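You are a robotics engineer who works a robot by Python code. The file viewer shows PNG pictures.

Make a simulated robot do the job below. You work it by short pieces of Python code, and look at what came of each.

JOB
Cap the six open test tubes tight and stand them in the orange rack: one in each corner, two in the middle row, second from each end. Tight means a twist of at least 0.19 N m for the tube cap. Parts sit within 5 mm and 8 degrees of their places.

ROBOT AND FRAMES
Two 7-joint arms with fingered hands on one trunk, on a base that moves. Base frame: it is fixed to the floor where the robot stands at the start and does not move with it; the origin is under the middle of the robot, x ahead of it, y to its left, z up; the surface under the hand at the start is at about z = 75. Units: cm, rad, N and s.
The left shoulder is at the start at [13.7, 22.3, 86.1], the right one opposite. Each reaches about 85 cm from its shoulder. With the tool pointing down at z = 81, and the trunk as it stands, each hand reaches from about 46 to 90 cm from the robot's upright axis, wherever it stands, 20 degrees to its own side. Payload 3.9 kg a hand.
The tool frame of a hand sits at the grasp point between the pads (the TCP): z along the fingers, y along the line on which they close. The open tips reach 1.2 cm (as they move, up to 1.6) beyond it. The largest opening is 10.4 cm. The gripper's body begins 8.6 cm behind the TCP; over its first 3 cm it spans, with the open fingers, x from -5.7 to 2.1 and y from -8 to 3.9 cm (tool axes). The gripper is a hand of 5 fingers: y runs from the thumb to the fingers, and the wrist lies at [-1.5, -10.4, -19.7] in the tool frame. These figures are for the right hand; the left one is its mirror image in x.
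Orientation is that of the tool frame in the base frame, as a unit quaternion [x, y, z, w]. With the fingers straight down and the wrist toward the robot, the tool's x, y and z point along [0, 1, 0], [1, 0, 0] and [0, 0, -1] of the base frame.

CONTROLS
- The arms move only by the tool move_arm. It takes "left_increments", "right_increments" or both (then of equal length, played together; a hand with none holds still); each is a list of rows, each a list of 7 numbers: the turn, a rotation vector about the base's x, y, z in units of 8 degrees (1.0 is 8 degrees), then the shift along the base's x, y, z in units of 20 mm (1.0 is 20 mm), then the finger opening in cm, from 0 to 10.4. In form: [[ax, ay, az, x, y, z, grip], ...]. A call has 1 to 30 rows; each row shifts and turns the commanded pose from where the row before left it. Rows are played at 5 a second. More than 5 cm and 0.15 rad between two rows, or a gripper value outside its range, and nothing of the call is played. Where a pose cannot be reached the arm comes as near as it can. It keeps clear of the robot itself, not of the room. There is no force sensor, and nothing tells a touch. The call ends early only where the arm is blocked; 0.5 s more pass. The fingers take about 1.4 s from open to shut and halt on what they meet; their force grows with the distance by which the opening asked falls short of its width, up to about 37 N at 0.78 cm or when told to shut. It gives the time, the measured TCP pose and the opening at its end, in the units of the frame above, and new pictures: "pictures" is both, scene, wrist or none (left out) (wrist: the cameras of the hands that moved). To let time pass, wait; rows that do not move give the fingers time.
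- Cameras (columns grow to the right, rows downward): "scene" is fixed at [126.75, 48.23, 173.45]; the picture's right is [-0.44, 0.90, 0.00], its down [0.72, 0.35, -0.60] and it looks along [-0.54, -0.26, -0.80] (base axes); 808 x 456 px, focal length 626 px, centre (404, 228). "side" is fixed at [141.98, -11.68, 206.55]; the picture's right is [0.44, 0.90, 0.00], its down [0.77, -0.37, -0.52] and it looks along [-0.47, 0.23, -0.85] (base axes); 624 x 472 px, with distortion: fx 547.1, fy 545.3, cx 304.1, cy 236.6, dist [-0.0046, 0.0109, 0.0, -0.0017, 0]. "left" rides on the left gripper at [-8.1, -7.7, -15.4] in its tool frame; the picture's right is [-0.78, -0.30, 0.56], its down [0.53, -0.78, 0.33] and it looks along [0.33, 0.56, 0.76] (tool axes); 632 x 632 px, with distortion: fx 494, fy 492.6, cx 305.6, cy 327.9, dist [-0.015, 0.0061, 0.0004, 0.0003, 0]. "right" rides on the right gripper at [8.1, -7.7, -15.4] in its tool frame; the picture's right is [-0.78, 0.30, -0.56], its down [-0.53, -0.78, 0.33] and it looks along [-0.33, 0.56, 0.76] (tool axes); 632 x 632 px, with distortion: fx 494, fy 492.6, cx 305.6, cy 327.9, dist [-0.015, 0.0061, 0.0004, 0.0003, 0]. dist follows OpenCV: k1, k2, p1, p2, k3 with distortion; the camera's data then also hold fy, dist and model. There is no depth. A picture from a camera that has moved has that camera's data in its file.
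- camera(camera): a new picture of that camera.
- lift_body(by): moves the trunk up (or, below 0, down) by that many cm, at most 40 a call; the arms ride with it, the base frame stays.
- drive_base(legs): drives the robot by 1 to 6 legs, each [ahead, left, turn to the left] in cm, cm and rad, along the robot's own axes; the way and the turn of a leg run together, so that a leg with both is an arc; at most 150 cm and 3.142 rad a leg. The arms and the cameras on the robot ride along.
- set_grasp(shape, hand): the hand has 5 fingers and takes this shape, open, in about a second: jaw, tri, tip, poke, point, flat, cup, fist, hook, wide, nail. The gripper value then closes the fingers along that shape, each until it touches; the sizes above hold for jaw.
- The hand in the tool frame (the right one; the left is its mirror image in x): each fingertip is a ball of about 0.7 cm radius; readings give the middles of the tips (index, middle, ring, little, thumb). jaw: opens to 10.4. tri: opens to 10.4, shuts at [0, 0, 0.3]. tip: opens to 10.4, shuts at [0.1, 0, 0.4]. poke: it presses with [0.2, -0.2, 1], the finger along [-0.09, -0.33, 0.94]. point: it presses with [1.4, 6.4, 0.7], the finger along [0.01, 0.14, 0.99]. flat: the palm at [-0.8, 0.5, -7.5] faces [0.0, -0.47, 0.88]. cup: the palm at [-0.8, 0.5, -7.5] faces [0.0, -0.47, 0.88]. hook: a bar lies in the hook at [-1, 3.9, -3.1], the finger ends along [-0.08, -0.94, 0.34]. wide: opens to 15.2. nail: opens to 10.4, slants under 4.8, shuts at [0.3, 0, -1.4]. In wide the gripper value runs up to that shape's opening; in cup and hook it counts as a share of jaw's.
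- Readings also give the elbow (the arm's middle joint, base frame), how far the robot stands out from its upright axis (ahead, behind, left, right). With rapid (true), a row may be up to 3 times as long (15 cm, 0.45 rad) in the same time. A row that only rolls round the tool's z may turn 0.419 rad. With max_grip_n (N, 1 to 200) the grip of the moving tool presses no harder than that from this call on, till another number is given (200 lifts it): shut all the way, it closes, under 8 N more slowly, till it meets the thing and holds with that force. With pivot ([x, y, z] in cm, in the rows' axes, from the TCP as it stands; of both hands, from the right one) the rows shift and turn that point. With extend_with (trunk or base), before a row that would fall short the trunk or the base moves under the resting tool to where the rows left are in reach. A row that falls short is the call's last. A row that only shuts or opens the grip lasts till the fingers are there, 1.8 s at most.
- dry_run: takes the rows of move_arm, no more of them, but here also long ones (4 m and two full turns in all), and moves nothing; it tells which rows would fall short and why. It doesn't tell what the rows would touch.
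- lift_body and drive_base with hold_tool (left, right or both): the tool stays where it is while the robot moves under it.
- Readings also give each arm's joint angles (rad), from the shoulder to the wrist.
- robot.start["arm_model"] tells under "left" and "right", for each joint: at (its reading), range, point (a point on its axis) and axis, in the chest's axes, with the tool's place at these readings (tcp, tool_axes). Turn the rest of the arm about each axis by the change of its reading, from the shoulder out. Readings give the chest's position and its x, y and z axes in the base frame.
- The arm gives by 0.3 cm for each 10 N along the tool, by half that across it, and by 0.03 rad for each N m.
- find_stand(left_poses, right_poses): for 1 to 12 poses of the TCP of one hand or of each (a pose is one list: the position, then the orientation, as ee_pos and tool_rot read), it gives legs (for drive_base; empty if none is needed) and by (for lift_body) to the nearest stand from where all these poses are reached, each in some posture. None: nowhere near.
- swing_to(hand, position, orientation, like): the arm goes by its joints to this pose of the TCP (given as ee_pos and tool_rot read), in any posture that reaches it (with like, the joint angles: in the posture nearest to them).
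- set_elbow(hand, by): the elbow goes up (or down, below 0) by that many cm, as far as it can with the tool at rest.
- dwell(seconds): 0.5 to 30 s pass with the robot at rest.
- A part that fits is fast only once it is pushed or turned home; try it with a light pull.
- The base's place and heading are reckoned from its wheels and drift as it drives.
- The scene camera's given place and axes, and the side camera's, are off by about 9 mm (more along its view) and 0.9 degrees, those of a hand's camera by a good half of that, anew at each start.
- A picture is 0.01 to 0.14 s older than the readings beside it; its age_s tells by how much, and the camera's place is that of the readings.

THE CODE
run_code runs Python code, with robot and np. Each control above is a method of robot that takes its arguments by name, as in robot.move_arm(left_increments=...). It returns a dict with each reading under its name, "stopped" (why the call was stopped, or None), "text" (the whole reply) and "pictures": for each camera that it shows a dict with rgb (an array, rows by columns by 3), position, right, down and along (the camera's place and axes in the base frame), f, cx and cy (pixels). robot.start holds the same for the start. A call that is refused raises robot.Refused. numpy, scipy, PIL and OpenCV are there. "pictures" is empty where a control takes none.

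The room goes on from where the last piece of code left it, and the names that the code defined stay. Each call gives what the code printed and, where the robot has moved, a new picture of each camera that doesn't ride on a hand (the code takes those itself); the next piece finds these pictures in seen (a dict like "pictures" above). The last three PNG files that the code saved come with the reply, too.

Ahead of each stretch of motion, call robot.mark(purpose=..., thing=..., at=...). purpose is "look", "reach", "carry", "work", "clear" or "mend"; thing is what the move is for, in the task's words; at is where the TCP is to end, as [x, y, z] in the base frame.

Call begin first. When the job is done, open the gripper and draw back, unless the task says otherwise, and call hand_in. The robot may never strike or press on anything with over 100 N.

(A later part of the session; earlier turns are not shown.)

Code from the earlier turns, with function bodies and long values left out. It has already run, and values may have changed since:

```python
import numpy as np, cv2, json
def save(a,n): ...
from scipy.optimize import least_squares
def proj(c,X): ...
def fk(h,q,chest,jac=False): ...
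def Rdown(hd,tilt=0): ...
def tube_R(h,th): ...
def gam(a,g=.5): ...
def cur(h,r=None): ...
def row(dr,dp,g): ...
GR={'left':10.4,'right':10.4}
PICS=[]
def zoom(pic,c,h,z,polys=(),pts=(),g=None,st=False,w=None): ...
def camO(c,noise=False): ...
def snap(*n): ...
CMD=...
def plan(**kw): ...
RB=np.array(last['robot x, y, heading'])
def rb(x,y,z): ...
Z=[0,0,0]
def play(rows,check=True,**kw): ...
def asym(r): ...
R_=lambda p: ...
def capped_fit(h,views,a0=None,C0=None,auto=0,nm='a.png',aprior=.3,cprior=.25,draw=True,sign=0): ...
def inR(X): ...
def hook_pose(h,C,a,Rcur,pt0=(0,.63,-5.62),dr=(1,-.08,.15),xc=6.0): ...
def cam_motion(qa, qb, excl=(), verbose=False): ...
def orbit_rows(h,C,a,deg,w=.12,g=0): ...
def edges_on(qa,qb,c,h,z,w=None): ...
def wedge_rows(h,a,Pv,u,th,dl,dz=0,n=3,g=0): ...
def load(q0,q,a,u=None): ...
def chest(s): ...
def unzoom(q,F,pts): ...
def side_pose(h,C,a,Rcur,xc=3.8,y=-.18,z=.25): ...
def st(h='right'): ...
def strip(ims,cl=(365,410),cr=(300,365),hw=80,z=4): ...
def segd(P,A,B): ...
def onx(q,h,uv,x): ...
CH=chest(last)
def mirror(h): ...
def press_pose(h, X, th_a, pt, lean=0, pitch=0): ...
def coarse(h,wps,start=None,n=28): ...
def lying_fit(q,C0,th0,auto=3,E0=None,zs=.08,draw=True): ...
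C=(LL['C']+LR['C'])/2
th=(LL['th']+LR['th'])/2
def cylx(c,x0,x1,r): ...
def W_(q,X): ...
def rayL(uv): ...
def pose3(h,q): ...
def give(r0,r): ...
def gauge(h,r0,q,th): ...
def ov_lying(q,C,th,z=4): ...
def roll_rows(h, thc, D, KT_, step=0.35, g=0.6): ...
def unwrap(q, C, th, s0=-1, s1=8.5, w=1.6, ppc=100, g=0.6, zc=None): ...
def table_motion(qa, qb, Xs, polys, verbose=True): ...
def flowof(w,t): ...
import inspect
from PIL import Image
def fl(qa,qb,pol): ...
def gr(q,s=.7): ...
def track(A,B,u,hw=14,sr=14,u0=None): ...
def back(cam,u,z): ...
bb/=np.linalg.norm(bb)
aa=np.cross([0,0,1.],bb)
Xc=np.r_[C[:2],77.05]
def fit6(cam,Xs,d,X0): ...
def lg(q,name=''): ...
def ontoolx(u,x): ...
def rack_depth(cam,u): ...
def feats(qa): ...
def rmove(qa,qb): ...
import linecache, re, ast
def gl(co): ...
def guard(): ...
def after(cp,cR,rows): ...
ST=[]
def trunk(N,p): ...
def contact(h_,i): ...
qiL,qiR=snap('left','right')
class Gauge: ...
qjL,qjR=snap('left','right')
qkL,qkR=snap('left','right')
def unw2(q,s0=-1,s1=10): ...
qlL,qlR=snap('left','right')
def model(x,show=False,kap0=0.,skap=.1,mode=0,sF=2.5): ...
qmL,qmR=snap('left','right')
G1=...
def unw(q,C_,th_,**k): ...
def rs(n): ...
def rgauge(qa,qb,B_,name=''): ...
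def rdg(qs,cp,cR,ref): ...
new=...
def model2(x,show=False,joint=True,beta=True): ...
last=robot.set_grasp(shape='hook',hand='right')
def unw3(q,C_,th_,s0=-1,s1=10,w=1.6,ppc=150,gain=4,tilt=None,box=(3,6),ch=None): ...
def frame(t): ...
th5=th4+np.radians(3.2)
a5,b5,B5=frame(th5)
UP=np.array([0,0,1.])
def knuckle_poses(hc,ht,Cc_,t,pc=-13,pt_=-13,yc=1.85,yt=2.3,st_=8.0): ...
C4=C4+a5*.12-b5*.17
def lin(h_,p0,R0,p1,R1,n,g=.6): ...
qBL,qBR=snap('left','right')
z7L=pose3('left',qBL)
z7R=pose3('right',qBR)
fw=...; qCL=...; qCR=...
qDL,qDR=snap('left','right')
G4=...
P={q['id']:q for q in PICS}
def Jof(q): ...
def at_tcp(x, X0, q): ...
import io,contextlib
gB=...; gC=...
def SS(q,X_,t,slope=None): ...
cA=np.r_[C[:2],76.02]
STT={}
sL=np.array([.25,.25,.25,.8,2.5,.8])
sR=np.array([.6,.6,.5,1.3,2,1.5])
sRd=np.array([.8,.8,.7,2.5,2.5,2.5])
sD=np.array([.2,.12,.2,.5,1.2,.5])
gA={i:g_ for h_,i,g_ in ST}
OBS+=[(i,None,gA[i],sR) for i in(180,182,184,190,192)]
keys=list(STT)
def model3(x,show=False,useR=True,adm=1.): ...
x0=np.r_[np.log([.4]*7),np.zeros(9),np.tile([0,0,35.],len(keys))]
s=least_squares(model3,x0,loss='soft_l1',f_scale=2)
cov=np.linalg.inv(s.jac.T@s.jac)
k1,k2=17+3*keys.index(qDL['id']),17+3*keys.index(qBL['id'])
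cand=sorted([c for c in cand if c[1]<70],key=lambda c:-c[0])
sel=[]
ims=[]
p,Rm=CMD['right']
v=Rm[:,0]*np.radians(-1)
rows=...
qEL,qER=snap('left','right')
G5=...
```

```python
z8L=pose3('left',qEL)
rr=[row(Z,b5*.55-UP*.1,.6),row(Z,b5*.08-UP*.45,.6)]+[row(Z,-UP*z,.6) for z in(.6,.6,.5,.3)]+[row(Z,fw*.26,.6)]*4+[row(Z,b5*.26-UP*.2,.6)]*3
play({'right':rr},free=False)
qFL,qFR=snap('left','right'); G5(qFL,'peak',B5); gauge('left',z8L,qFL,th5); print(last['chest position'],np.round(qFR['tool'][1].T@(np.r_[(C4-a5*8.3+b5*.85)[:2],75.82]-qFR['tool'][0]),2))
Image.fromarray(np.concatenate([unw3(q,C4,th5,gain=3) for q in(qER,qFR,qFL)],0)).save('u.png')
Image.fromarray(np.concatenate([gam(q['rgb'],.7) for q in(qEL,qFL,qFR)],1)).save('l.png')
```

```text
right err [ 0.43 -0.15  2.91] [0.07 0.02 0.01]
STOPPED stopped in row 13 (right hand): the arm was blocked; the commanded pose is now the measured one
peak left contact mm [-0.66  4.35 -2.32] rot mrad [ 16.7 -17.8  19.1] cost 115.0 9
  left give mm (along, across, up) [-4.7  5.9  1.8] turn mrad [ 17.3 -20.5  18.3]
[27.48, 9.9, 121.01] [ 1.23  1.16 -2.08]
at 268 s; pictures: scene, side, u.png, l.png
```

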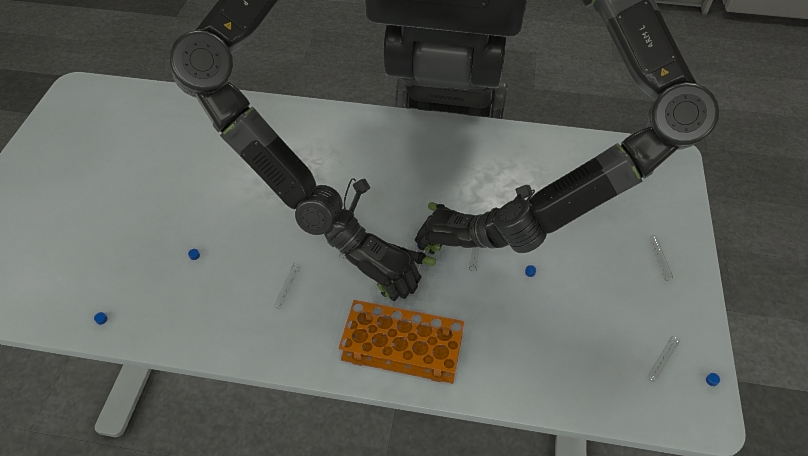

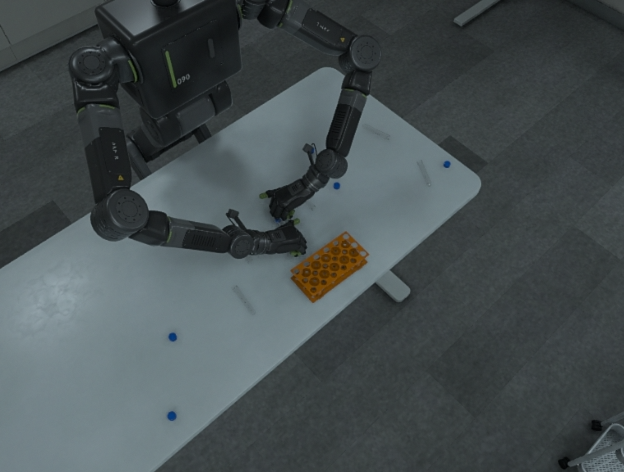

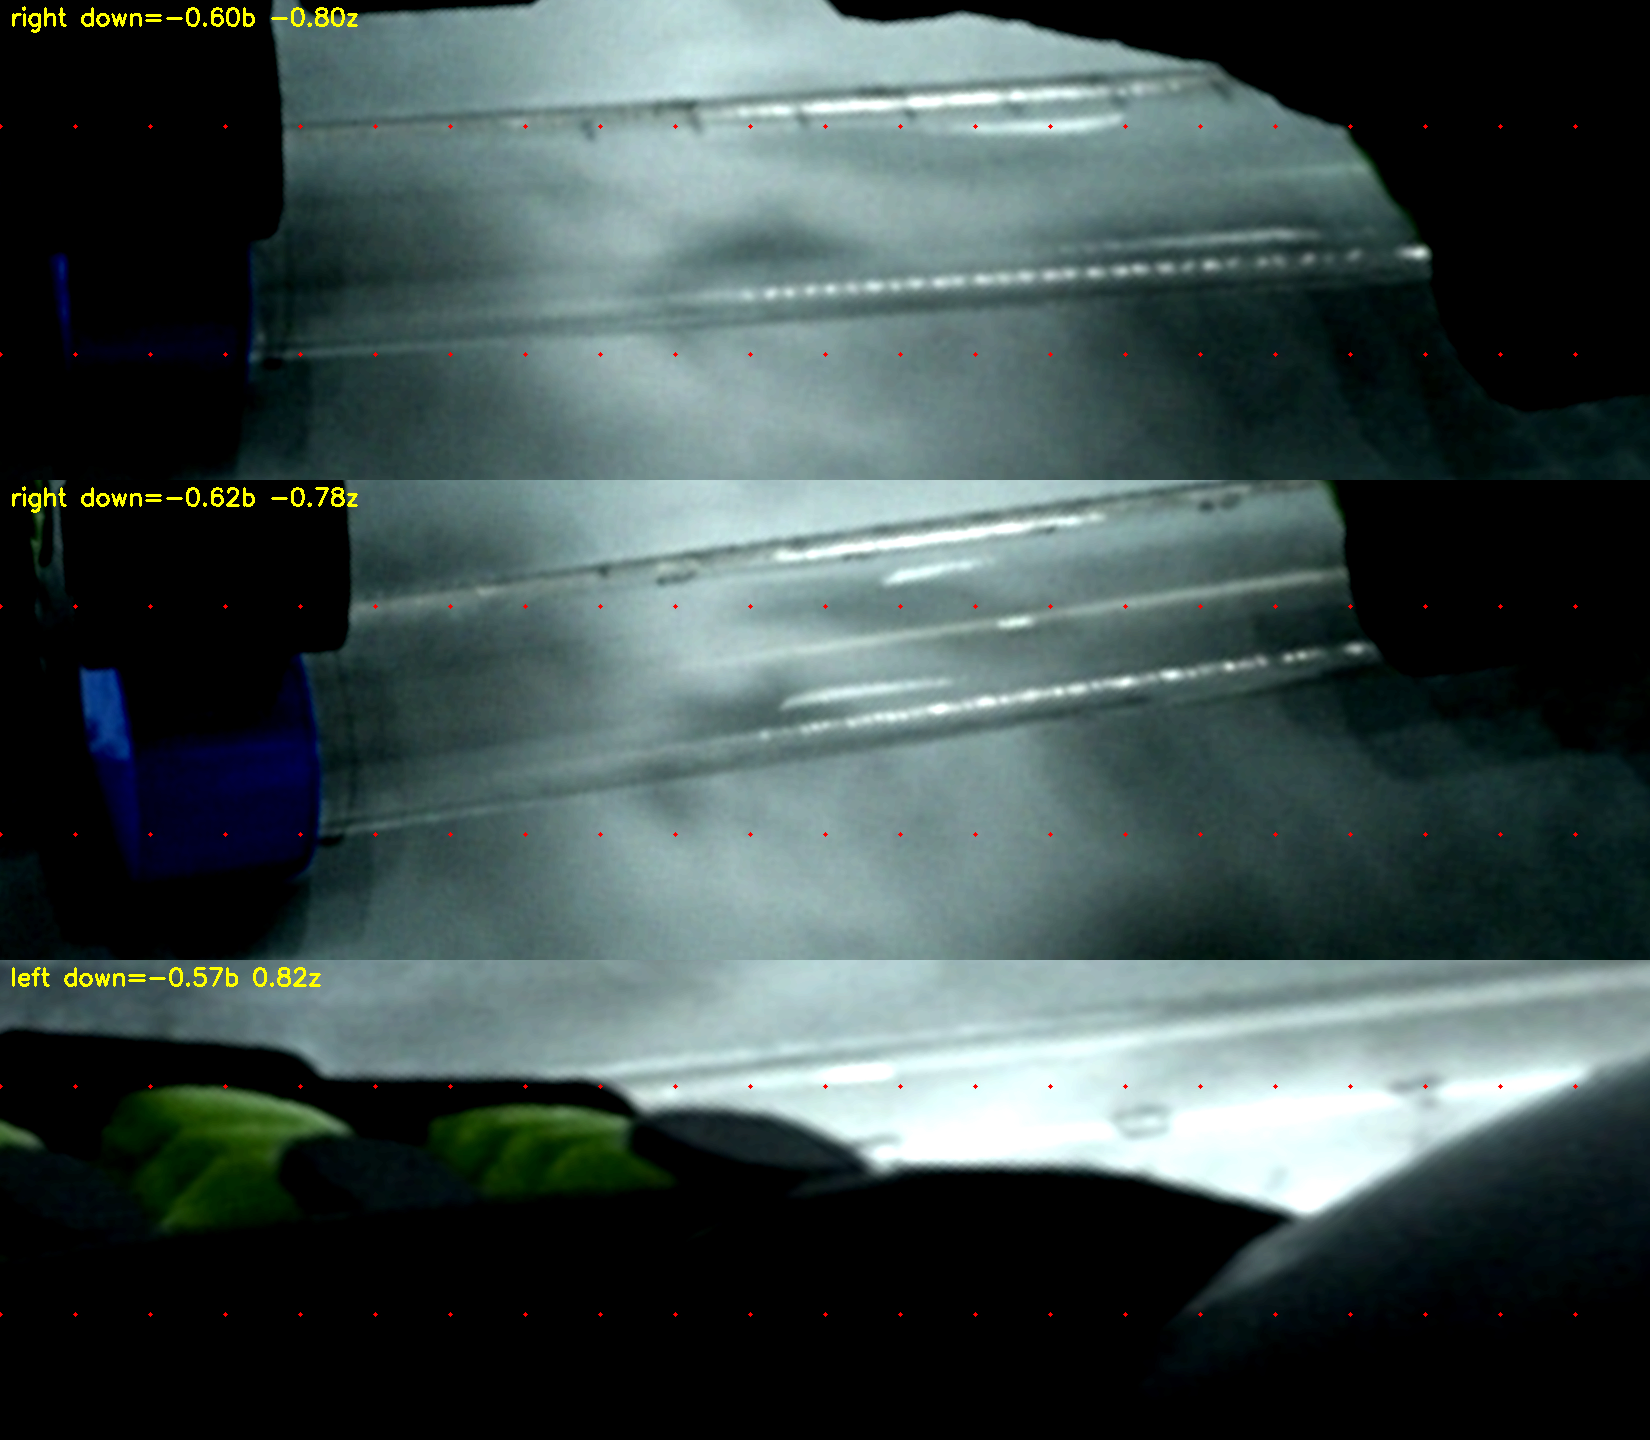

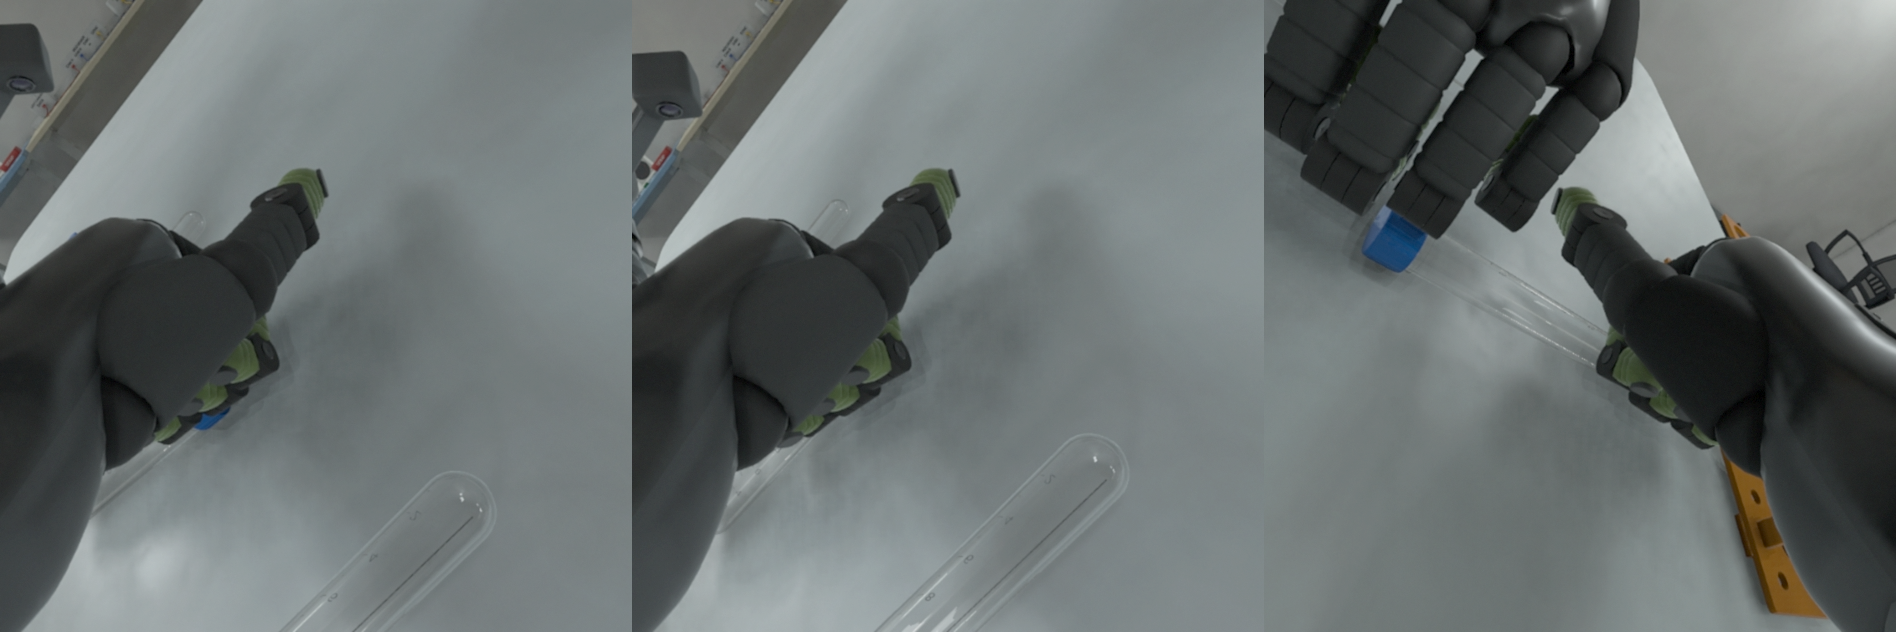

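```python
CMD['left']=cur('left',qFL['state']); CMD['right']=cur('right',qFR['state'])
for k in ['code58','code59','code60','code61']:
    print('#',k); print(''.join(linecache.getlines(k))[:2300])
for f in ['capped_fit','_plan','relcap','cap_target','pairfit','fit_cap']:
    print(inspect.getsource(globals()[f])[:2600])
```

```text
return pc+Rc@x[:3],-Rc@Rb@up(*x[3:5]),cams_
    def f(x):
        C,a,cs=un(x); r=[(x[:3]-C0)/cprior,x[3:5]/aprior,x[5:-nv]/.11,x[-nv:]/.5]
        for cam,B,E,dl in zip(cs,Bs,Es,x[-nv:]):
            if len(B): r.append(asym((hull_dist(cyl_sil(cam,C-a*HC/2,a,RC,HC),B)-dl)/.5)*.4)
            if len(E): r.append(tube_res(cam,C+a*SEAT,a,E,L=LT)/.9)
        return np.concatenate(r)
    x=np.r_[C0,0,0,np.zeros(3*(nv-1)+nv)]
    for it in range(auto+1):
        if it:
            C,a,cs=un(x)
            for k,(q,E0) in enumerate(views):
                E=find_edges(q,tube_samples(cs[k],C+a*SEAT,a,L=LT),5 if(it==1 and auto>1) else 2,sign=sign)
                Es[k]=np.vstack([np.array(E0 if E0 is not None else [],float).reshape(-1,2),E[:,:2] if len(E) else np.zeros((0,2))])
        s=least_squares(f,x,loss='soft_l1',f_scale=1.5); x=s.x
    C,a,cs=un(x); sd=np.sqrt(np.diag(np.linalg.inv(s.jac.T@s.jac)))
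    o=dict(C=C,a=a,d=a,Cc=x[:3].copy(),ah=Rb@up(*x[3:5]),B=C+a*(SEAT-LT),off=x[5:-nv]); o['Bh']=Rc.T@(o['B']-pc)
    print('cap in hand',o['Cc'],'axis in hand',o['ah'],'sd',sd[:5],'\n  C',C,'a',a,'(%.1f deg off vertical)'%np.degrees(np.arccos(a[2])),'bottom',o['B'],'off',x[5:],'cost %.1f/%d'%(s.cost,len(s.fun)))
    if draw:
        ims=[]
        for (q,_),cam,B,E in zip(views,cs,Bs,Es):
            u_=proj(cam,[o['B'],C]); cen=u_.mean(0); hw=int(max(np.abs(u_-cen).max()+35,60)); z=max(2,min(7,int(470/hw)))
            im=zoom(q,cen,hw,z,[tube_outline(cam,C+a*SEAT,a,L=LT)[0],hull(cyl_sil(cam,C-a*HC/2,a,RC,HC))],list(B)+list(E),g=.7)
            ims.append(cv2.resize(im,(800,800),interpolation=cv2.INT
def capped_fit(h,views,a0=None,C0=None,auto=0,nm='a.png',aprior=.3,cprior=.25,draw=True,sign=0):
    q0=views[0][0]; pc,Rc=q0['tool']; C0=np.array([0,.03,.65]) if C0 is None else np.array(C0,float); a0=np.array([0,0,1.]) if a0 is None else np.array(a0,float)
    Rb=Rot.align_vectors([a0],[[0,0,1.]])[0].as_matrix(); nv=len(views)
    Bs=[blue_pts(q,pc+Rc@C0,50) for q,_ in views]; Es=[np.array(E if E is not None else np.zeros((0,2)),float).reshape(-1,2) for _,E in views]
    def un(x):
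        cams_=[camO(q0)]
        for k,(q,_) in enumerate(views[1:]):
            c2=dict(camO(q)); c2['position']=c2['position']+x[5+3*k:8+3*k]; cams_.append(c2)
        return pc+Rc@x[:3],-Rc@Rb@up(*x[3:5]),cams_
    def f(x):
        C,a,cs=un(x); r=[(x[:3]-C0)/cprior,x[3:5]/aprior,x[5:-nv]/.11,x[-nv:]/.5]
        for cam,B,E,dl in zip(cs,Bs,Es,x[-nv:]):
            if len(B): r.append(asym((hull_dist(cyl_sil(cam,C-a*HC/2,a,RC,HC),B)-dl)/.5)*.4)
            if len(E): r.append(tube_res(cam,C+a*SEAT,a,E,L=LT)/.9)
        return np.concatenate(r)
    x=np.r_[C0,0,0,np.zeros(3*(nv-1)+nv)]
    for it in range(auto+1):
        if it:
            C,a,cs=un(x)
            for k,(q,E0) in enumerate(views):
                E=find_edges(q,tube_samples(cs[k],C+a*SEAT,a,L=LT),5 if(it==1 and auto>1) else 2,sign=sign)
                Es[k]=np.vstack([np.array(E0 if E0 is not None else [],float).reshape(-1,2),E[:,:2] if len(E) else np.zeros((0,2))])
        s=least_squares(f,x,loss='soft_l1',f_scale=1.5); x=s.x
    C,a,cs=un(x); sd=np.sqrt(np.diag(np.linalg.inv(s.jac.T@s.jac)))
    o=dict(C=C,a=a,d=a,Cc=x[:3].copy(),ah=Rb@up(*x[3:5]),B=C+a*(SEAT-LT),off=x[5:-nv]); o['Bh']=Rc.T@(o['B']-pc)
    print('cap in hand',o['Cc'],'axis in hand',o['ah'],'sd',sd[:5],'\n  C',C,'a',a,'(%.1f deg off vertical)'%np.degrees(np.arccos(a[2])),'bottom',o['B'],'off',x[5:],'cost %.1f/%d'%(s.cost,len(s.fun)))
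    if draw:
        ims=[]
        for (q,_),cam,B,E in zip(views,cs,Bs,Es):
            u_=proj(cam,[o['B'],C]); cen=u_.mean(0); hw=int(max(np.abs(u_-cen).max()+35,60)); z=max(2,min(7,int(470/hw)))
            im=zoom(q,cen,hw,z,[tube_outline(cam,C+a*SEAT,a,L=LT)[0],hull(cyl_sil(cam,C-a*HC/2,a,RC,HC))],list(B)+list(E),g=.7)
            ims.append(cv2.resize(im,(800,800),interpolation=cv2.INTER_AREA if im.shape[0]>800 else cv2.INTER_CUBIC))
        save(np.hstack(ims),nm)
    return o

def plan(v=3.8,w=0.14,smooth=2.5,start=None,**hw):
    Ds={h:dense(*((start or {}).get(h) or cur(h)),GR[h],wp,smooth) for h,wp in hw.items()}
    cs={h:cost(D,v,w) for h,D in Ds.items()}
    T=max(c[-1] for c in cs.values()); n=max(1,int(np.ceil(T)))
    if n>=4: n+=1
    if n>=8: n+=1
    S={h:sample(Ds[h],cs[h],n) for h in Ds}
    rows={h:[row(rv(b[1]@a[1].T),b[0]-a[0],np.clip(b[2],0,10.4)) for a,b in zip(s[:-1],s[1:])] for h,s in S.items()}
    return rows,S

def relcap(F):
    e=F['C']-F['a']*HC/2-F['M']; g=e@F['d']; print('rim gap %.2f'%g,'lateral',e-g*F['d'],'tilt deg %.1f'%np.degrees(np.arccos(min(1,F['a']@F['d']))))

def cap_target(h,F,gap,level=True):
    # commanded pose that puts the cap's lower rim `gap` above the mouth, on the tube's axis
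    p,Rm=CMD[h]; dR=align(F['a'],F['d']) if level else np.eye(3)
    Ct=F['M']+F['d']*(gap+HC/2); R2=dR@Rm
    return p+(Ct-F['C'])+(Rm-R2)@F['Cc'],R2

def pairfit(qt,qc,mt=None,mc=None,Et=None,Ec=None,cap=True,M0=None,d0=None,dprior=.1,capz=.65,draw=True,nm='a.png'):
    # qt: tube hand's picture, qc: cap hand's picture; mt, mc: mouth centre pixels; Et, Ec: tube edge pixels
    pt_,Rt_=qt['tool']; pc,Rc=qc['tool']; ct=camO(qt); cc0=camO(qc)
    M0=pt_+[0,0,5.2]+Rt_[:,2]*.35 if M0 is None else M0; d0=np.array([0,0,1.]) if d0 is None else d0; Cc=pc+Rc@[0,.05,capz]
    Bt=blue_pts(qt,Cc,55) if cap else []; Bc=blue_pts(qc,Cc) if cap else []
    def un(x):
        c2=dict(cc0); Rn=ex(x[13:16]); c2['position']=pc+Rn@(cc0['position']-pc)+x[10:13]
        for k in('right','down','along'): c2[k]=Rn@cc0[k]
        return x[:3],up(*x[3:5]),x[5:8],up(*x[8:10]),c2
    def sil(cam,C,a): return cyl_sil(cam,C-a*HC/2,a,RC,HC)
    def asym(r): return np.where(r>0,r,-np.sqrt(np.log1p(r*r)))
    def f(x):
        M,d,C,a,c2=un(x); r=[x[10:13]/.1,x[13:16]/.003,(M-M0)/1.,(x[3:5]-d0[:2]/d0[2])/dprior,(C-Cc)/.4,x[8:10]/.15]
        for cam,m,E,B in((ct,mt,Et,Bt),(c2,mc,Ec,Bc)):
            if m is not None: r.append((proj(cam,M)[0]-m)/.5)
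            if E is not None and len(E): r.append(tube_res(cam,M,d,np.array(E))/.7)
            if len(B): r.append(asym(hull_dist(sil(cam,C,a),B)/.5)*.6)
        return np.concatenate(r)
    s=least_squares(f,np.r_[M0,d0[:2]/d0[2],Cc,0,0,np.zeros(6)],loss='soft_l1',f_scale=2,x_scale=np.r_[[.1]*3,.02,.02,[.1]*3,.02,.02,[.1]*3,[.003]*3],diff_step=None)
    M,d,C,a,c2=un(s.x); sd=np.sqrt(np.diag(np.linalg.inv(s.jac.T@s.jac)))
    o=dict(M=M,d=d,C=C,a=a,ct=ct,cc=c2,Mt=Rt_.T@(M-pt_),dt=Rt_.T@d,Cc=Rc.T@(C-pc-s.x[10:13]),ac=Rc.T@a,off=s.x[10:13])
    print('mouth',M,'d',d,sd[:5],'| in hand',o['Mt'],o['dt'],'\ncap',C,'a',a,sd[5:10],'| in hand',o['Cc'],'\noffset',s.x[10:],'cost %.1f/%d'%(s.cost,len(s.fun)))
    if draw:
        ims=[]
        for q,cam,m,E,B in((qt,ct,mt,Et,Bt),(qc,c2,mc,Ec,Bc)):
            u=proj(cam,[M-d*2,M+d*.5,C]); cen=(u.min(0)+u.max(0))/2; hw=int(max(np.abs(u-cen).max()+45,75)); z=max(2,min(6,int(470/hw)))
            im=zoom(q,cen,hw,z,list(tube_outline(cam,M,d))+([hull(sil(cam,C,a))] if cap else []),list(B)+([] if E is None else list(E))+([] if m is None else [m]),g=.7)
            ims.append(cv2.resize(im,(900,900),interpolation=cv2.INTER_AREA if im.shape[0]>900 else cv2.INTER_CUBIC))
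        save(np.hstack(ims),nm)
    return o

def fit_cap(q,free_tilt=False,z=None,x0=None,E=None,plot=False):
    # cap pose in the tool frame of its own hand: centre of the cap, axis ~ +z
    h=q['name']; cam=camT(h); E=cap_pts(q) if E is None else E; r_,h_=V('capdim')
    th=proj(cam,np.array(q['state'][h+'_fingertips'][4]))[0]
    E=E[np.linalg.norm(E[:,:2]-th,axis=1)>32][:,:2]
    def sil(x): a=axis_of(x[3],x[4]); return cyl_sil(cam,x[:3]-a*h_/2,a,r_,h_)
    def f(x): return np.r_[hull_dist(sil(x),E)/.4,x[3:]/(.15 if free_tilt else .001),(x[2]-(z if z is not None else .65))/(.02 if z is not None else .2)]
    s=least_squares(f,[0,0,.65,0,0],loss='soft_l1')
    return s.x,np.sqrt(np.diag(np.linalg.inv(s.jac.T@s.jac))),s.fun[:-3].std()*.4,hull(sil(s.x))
at 268 s; pictures: none, as the robot has not moved
```

```python
th6=th5+np.radians(10.5); C6=C4-a5*.4; a6,b6,B6=frame(th6)
pR=np.r_[(C6-a6*8.2)[:2],80.6]; pL=np.r_[(C6+a6*4.5)[:2],82.5]
robot.mark(purpose='clear',thing='first test tube (lift the knuckles off)',at=[float(v) for v in pR])
rows,S=plan(v=1.8,smooth=1,right=[(CMD['right'][0]+UP*2.5,CMD['right'][1],.6),(pR,tube_R('right',th6-.1),.6)],left=[(CMD['left'][0]+UP*3,CMD['left'][1],.6),(pL,tube_R('left',th6-.35),.6)])
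play(rows)
last=robot.set_grasp(shape='tri',hand='right'); GR['right']=10.4
last=robot.set_grasp(shape='tri',hand='left'); GR['left']=10.4
qL,qR=snap('left','right')
FL=lying_fit(qL,C6,th6); FR=lying_fit(qR,C6,th6)
save(np.hstack([FL['im'],FR['im']]),'a.png')
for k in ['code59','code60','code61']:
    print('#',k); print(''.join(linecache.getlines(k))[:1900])
```

```text
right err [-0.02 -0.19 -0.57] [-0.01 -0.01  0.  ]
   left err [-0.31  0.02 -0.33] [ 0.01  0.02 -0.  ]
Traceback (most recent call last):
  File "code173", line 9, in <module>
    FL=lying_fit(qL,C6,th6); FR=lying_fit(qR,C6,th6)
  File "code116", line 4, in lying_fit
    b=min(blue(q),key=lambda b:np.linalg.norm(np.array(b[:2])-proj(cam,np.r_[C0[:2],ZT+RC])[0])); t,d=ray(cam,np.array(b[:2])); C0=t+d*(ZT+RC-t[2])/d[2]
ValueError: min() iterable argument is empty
at 272 s; pictures: scene, side
```

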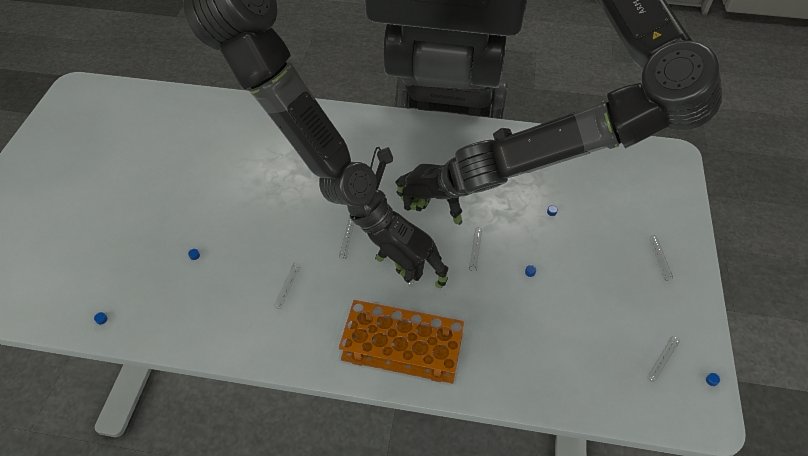

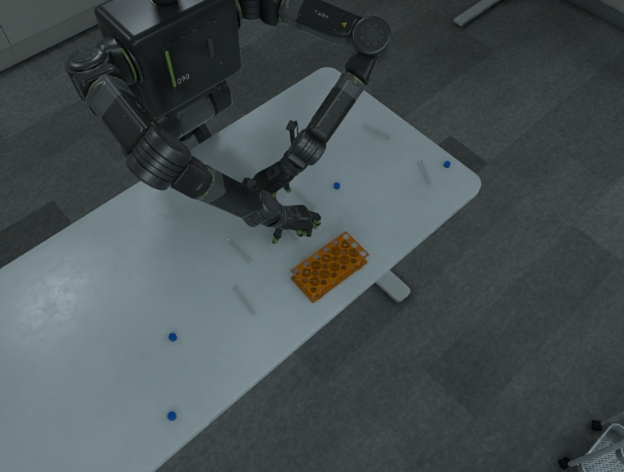

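```python
CMD['left']=qL['tool']; CMD['right']=qR['tool']
FR=lying_fit(qR,C6,th6)
save(np.hstack([FR['im'],cv2.resize(gam(qR['rgb'],.7),(700,700))]),'a.png')
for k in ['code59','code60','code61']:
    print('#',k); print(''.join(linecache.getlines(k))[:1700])
print(last['right_joint angles'],last['left_joint angles'])
```

```text
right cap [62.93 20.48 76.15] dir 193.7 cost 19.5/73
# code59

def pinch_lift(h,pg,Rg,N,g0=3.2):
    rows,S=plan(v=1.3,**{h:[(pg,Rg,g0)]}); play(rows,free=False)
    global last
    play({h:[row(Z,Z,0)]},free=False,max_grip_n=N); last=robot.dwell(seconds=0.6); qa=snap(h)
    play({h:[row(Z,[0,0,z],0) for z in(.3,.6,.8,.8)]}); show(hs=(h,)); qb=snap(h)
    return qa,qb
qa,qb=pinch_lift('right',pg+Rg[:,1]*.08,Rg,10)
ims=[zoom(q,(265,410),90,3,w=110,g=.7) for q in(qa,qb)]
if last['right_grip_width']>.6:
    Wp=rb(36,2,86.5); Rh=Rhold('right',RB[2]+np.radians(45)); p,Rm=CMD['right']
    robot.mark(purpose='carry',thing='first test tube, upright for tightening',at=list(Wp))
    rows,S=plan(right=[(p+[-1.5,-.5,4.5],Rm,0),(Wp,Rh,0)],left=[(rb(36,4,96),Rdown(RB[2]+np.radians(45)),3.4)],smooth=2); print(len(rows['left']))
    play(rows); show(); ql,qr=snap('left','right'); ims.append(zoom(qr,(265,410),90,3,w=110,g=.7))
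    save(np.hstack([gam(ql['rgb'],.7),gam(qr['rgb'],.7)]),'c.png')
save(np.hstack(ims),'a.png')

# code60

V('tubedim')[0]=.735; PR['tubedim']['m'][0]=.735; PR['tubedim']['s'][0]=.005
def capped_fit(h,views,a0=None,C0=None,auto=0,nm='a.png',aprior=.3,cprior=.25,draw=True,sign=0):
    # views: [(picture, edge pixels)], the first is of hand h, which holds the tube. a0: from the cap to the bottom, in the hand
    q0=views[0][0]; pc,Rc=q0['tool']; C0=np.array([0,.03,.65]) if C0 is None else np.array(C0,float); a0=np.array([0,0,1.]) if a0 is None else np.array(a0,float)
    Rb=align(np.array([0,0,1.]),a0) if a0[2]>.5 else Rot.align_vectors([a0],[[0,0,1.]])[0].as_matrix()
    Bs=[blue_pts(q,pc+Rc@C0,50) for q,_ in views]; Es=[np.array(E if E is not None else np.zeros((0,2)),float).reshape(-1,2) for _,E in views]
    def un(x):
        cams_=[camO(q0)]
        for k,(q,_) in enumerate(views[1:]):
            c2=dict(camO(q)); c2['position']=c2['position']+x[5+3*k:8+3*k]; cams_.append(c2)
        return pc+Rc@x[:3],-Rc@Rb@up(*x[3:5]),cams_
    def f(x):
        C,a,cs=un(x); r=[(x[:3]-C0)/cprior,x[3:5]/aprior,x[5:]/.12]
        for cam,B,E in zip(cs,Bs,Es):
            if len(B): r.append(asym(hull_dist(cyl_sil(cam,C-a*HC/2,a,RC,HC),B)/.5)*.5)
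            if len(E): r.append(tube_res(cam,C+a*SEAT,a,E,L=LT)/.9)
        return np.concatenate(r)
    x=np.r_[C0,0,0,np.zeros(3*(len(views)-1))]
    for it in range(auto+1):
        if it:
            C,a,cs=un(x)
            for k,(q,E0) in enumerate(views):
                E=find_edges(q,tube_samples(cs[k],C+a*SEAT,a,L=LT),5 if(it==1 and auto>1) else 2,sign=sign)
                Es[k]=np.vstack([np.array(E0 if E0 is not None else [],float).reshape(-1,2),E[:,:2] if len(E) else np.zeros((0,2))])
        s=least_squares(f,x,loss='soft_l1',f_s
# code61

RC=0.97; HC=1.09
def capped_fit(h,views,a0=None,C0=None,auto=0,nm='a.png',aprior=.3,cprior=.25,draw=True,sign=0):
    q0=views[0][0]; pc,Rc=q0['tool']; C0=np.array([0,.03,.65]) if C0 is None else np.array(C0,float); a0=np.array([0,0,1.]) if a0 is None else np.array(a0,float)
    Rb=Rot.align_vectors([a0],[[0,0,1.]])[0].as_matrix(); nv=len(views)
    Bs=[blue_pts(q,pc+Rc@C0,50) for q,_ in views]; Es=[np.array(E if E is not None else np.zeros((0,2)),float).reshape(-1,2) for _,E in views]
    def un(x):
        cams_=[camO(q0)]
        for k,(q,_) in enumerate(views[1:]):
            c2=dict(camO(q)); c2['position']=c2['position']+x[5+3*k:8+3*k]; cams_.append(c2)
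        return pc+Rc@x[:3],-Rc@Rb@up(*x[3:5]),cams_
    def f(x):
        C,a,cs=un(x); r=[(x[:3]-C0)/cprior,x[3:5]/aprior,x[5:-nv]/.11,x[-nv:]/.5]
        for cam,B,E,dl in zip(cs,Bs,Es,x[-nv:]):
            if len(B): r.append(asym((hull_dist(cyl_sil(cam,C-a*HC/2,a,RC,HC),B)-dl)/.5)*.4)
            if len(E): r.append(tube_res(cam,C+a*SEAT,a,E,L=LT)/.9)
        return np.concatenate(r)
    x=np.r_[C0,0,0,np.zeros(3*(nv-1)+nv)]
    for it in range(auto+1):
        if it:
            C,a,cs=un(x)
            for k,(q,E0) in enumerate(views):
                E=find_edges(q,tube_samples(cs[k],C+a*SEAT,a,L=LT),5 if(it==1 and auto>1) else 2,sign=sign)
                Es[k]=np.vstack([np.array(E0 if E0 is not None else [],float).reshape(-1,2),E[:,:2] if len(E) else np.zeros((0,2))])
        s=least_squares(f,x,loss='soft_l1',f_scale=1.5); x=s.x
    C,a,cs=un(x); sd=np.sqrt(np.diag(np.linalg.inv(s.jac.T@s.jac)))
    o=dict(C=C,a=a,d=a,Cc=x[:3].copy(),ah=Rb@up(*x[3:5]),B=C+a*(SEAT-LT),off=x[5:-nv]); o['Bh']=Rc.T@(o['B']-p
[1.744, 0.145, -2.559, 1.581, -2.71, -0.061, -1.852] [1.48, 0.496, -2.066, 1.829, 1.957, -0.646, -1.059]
at 272 s; pictures: a.png
```

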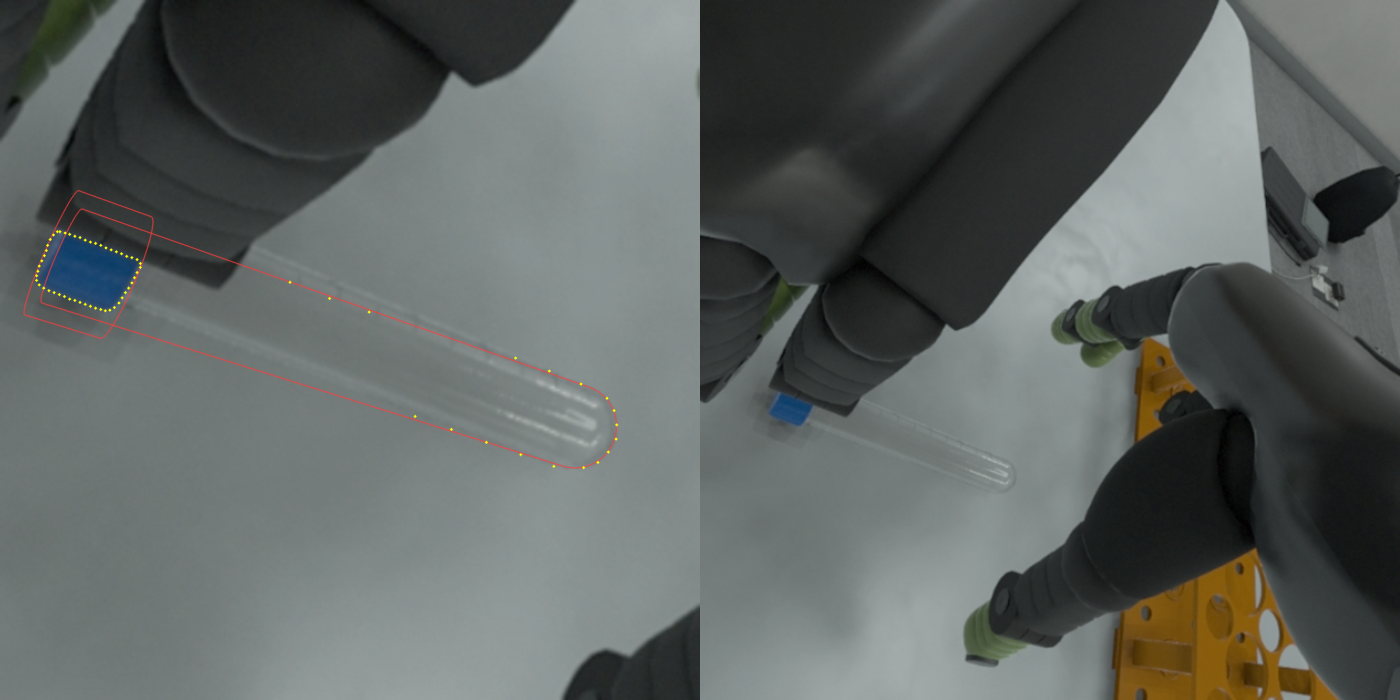

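```python
C6[2]=76.02
Image.fromarray(unw3(qR,C6,th6,gain=4)).save('u.png')
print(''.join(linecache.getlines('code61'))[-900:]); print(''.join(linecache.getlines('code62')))
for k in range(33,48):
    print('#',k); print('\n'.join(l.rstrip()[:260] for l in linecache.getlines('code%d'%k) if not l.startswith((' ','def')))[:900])
```

```text
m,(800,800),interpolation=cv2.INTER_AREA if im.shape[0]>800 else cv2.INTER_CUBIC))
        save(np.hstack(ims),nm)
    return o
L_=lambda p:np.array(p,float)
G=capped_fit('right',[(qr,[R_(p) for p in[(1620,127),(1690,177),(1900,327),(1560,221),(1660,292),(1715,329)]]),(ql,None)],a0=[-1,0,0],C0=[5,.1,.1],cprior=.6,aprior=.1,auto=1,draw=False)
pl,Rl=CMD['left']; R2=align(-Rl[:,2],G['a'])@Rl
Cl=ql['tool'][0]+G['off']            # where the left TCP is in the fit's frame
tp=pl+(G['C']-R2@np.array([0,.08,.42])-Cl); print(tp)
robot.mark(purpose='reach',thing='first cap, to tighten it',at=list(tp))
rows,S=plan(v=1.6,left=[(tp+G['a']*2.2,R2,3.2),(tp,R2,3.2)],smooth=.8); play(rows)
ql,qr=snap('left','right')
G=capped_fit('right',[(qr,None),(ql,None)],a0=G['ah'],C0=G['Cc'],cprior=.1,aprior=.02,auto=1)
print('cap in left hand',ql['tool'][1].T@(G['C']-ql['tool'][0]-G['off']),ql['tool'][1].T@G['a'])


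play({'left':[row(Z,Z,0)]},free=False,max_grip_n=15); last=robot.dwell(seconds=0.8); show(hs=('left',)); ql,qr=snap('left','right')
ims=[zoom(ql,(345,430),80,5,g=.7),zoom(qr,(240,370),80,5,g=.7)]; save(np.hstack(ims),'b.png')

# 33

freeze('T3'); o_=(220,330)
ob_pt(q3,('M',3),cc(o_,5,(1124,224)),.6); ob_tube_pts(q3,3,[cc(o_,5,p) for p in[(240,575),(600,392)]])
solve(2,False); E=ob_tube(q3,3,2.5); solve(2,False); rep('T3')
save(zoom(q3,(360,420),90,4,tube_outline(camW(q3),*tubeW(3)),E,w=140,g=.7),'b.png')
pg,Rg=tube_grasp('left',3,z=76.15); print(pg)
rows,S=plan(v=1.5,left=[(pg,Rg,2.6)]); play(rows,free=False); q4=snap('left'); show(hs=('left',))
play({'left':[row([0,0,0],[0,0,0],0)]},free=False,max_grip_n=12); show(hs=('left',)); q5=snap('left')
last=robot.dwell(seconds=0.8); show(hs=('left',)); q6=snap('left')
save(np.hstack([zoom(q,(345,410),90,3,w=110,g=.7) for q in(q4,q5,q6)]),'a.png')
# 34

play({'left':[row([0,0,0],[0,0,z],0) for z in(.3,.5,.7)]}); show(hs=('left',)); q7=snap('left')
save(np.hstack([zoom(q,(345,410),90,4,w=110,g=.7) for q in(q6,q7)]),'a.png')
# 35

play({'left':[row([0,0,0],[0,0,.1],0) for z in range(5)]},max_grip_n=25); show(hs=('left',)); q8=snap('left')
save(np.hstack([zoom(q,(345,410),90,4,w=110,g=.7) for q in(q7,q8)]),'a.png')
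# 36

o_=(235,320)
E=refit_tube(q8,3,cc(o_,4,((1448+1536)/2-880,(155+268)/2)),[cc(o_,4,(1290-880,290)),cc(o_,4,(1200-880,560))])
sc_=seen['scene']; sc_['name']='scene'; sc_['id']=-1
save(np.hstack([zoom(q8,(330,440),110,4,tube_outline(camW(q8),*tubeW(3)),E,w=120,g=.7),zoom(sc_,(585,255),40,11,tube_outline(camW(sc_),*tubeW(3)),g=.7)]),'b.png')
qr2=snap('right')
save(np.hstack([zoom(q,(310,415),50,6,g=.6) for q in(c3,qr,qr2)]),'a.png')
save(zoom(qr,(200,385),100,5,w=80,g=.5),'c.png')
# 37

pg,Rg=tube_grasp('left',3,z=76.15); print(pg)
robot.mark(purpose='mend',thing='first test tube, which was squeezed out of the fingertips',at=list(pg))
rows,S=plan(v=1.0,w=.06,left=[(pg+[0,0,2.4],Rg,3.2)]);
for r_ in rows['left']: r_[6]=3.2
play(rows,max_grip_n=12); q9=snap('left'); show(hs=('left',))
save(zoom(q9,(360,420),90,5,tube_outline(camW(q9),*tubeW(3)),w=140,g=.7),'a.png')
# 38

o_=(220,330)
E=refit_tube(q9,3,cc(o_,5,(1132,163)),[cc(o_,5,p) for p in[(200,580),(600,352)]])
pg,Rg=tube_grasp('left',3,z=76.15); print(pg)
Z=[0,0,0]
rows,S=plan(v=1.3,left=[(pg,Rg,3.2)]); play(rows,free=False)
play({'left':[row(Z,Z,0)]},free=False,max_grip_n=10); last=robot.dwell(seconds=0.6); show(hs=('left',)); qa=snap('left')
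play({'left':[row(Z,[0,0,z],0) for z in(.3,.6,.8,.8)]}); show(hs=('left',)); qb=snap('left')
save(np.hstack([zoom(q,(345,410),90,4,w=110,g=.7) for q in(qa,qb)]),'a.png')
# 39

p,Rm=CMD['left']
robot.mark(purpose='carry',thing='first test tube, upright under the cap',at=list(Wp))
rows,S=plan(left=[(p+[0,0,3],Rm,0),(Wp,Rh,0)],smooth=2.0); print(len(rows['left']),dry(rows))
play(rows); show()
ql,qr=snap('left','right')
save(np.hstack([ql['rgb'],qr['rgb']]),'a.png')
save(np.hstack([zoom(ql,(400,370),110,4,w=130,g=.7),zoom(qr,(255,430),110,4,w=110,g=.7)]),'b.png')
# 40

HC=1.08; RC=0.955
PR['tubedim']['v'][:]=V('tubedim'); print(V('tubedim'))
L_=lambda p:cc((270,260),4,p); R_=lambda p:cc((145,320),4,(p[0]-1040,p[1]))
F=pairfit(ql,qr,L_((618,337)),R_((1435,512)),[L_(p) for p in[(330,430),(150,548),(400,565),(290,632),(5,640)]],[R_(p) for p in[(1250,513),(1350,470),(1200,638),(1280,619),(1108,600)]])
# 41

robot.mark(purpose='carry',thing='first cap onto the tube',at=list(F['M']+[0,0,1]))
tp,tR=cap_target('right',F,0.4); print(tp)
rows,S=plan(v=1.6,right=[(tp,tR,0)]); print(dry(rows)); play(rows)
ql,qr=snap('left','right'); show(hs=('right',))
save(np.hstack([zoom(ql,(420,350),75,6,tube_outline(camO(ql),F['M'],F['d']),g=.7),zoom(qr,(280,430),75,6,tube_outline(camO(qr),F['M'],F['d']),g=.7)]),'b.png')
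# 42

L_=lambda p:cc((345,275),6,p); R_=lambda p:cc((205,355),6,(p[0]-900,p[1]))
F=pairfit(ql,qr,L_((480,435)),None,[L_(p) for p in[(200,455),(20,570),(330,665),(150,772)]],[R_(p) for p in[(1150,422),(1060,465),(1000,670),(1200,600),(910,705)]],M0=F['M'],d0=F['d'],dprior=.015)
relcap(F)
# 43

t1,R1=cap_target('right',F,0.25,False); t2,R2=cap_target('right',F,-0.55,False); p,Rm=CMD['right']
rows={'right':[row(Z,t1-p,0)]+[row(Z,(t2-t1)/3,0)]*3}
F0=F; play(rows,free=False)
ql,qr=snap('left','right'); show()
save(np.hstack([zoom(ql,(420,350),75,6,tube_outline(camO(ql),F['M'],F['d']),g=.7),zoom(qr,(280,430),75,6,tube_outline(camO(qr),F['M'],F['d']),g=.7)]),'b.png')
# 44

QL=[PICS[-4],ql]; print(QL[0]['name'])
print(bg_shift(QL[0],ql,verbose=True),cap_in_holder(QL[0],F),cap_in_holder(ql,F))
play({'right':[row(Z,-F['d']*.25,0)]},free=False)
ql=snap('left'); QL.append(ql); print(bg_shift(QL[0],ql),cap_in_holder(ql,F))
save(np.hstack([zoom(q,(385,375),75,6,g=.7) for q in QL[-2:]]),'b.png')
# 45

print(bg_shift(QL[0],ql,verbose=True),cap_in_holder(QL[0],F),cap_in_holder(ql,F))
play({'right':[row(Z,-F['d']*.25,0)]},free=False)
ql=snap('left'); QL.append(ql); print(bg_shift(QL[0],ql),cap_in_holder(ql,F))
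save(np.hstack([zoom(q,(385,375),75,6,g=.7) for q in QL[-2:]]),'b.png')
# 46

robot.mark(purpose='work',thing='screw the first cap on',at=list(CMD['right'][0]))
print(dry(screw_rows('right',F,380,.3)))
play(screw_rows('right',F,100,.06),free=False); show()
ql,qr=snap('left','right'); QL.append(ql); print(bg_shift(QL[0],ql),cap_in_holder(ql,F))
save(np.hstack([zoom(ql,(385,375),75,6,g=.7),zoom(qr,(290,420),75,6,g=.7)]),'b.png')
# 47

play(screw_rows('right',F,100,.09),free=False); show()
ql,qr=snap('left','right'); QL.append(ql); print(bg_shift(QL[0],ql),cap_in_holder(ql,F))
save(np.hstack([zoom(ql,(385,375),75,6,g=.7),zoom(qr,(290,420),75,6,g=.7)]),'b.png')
at 272 s; pictures: u.png
```

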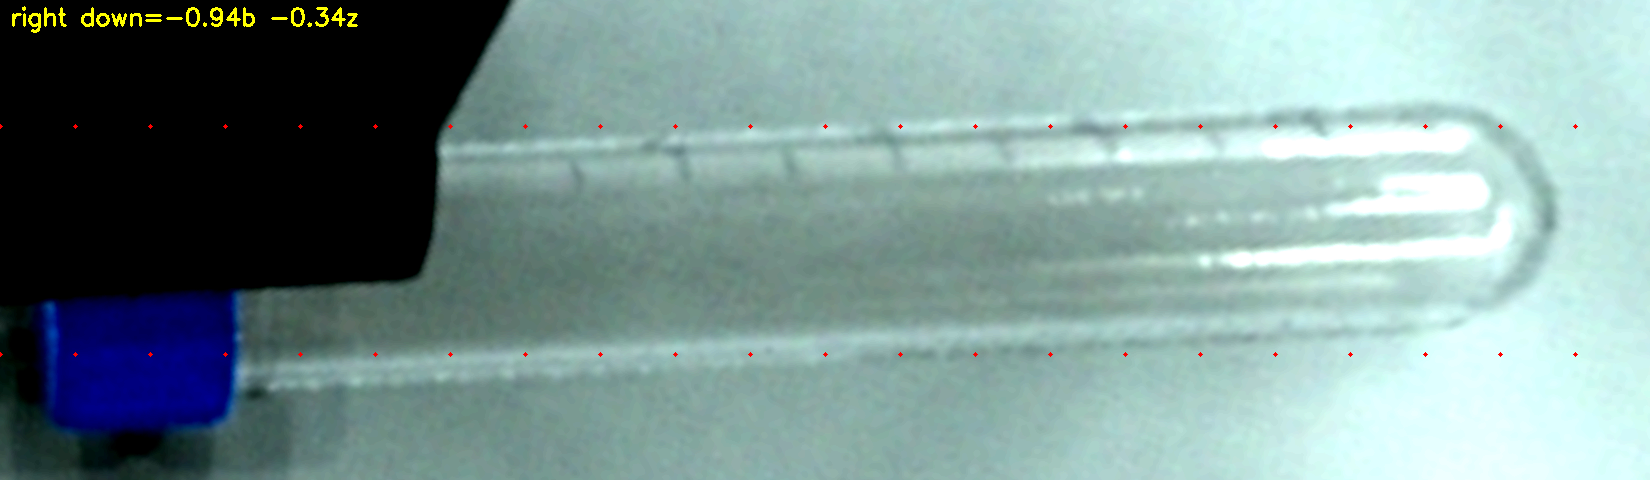

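```python
th7=th6+np.radians(2.9); C7=C6-b6*.25+a6*.05; a7,b7,B7=frame(th7)
Rg=tube_R('right',th7); pg=np.r_[(C7-a7*5.2)[:2],76.24]+Rg[:,1]*.05
robot.mark(purpose='reach',thing='first test tube, capped tight',at=[float(v) for v in pg])
rows,S=plan(v=2.2,smooth=1,right=[(pg+UP*2.6,Rg,3.2),(pg+UP*2.4,Rg,3.2)],left=[(CMD['left'][0]+[-1,2,6],CMD['left'][1],3.4),(rb(34,9,94),Rdown(RB[2]-np.radians(50)),3.4)]); print(len(rows['left']))
for h_ in rows: rows[h_]=[r[:6]+[3.2 if h_=='right' else 3.4] for r in rows[h_]]
play(rows,max_grip_n=9)
qR=snap('right'); print(last['right_grip_width'])
FR=lying_fit(qR,C7,th7); save(np.hstack([FR['im'],cv2.resize(unw3(qR,C7,th7),(1200,349))[np.r_[np.arange(349),np.zeros(351,int)]]]),'a.png')
```

```text
14
   right err [-0.19  0.01  0.35] [ 0.  0. -0.]
   left err [ 0.08 -0.18  0.11] [-0.    0.01  0.  ]
3.13
right cap [62.86 20.96 76.1 ] dir 190.7 cost 8.1/88
at 276 s; pictures: scene, side, a.png
```

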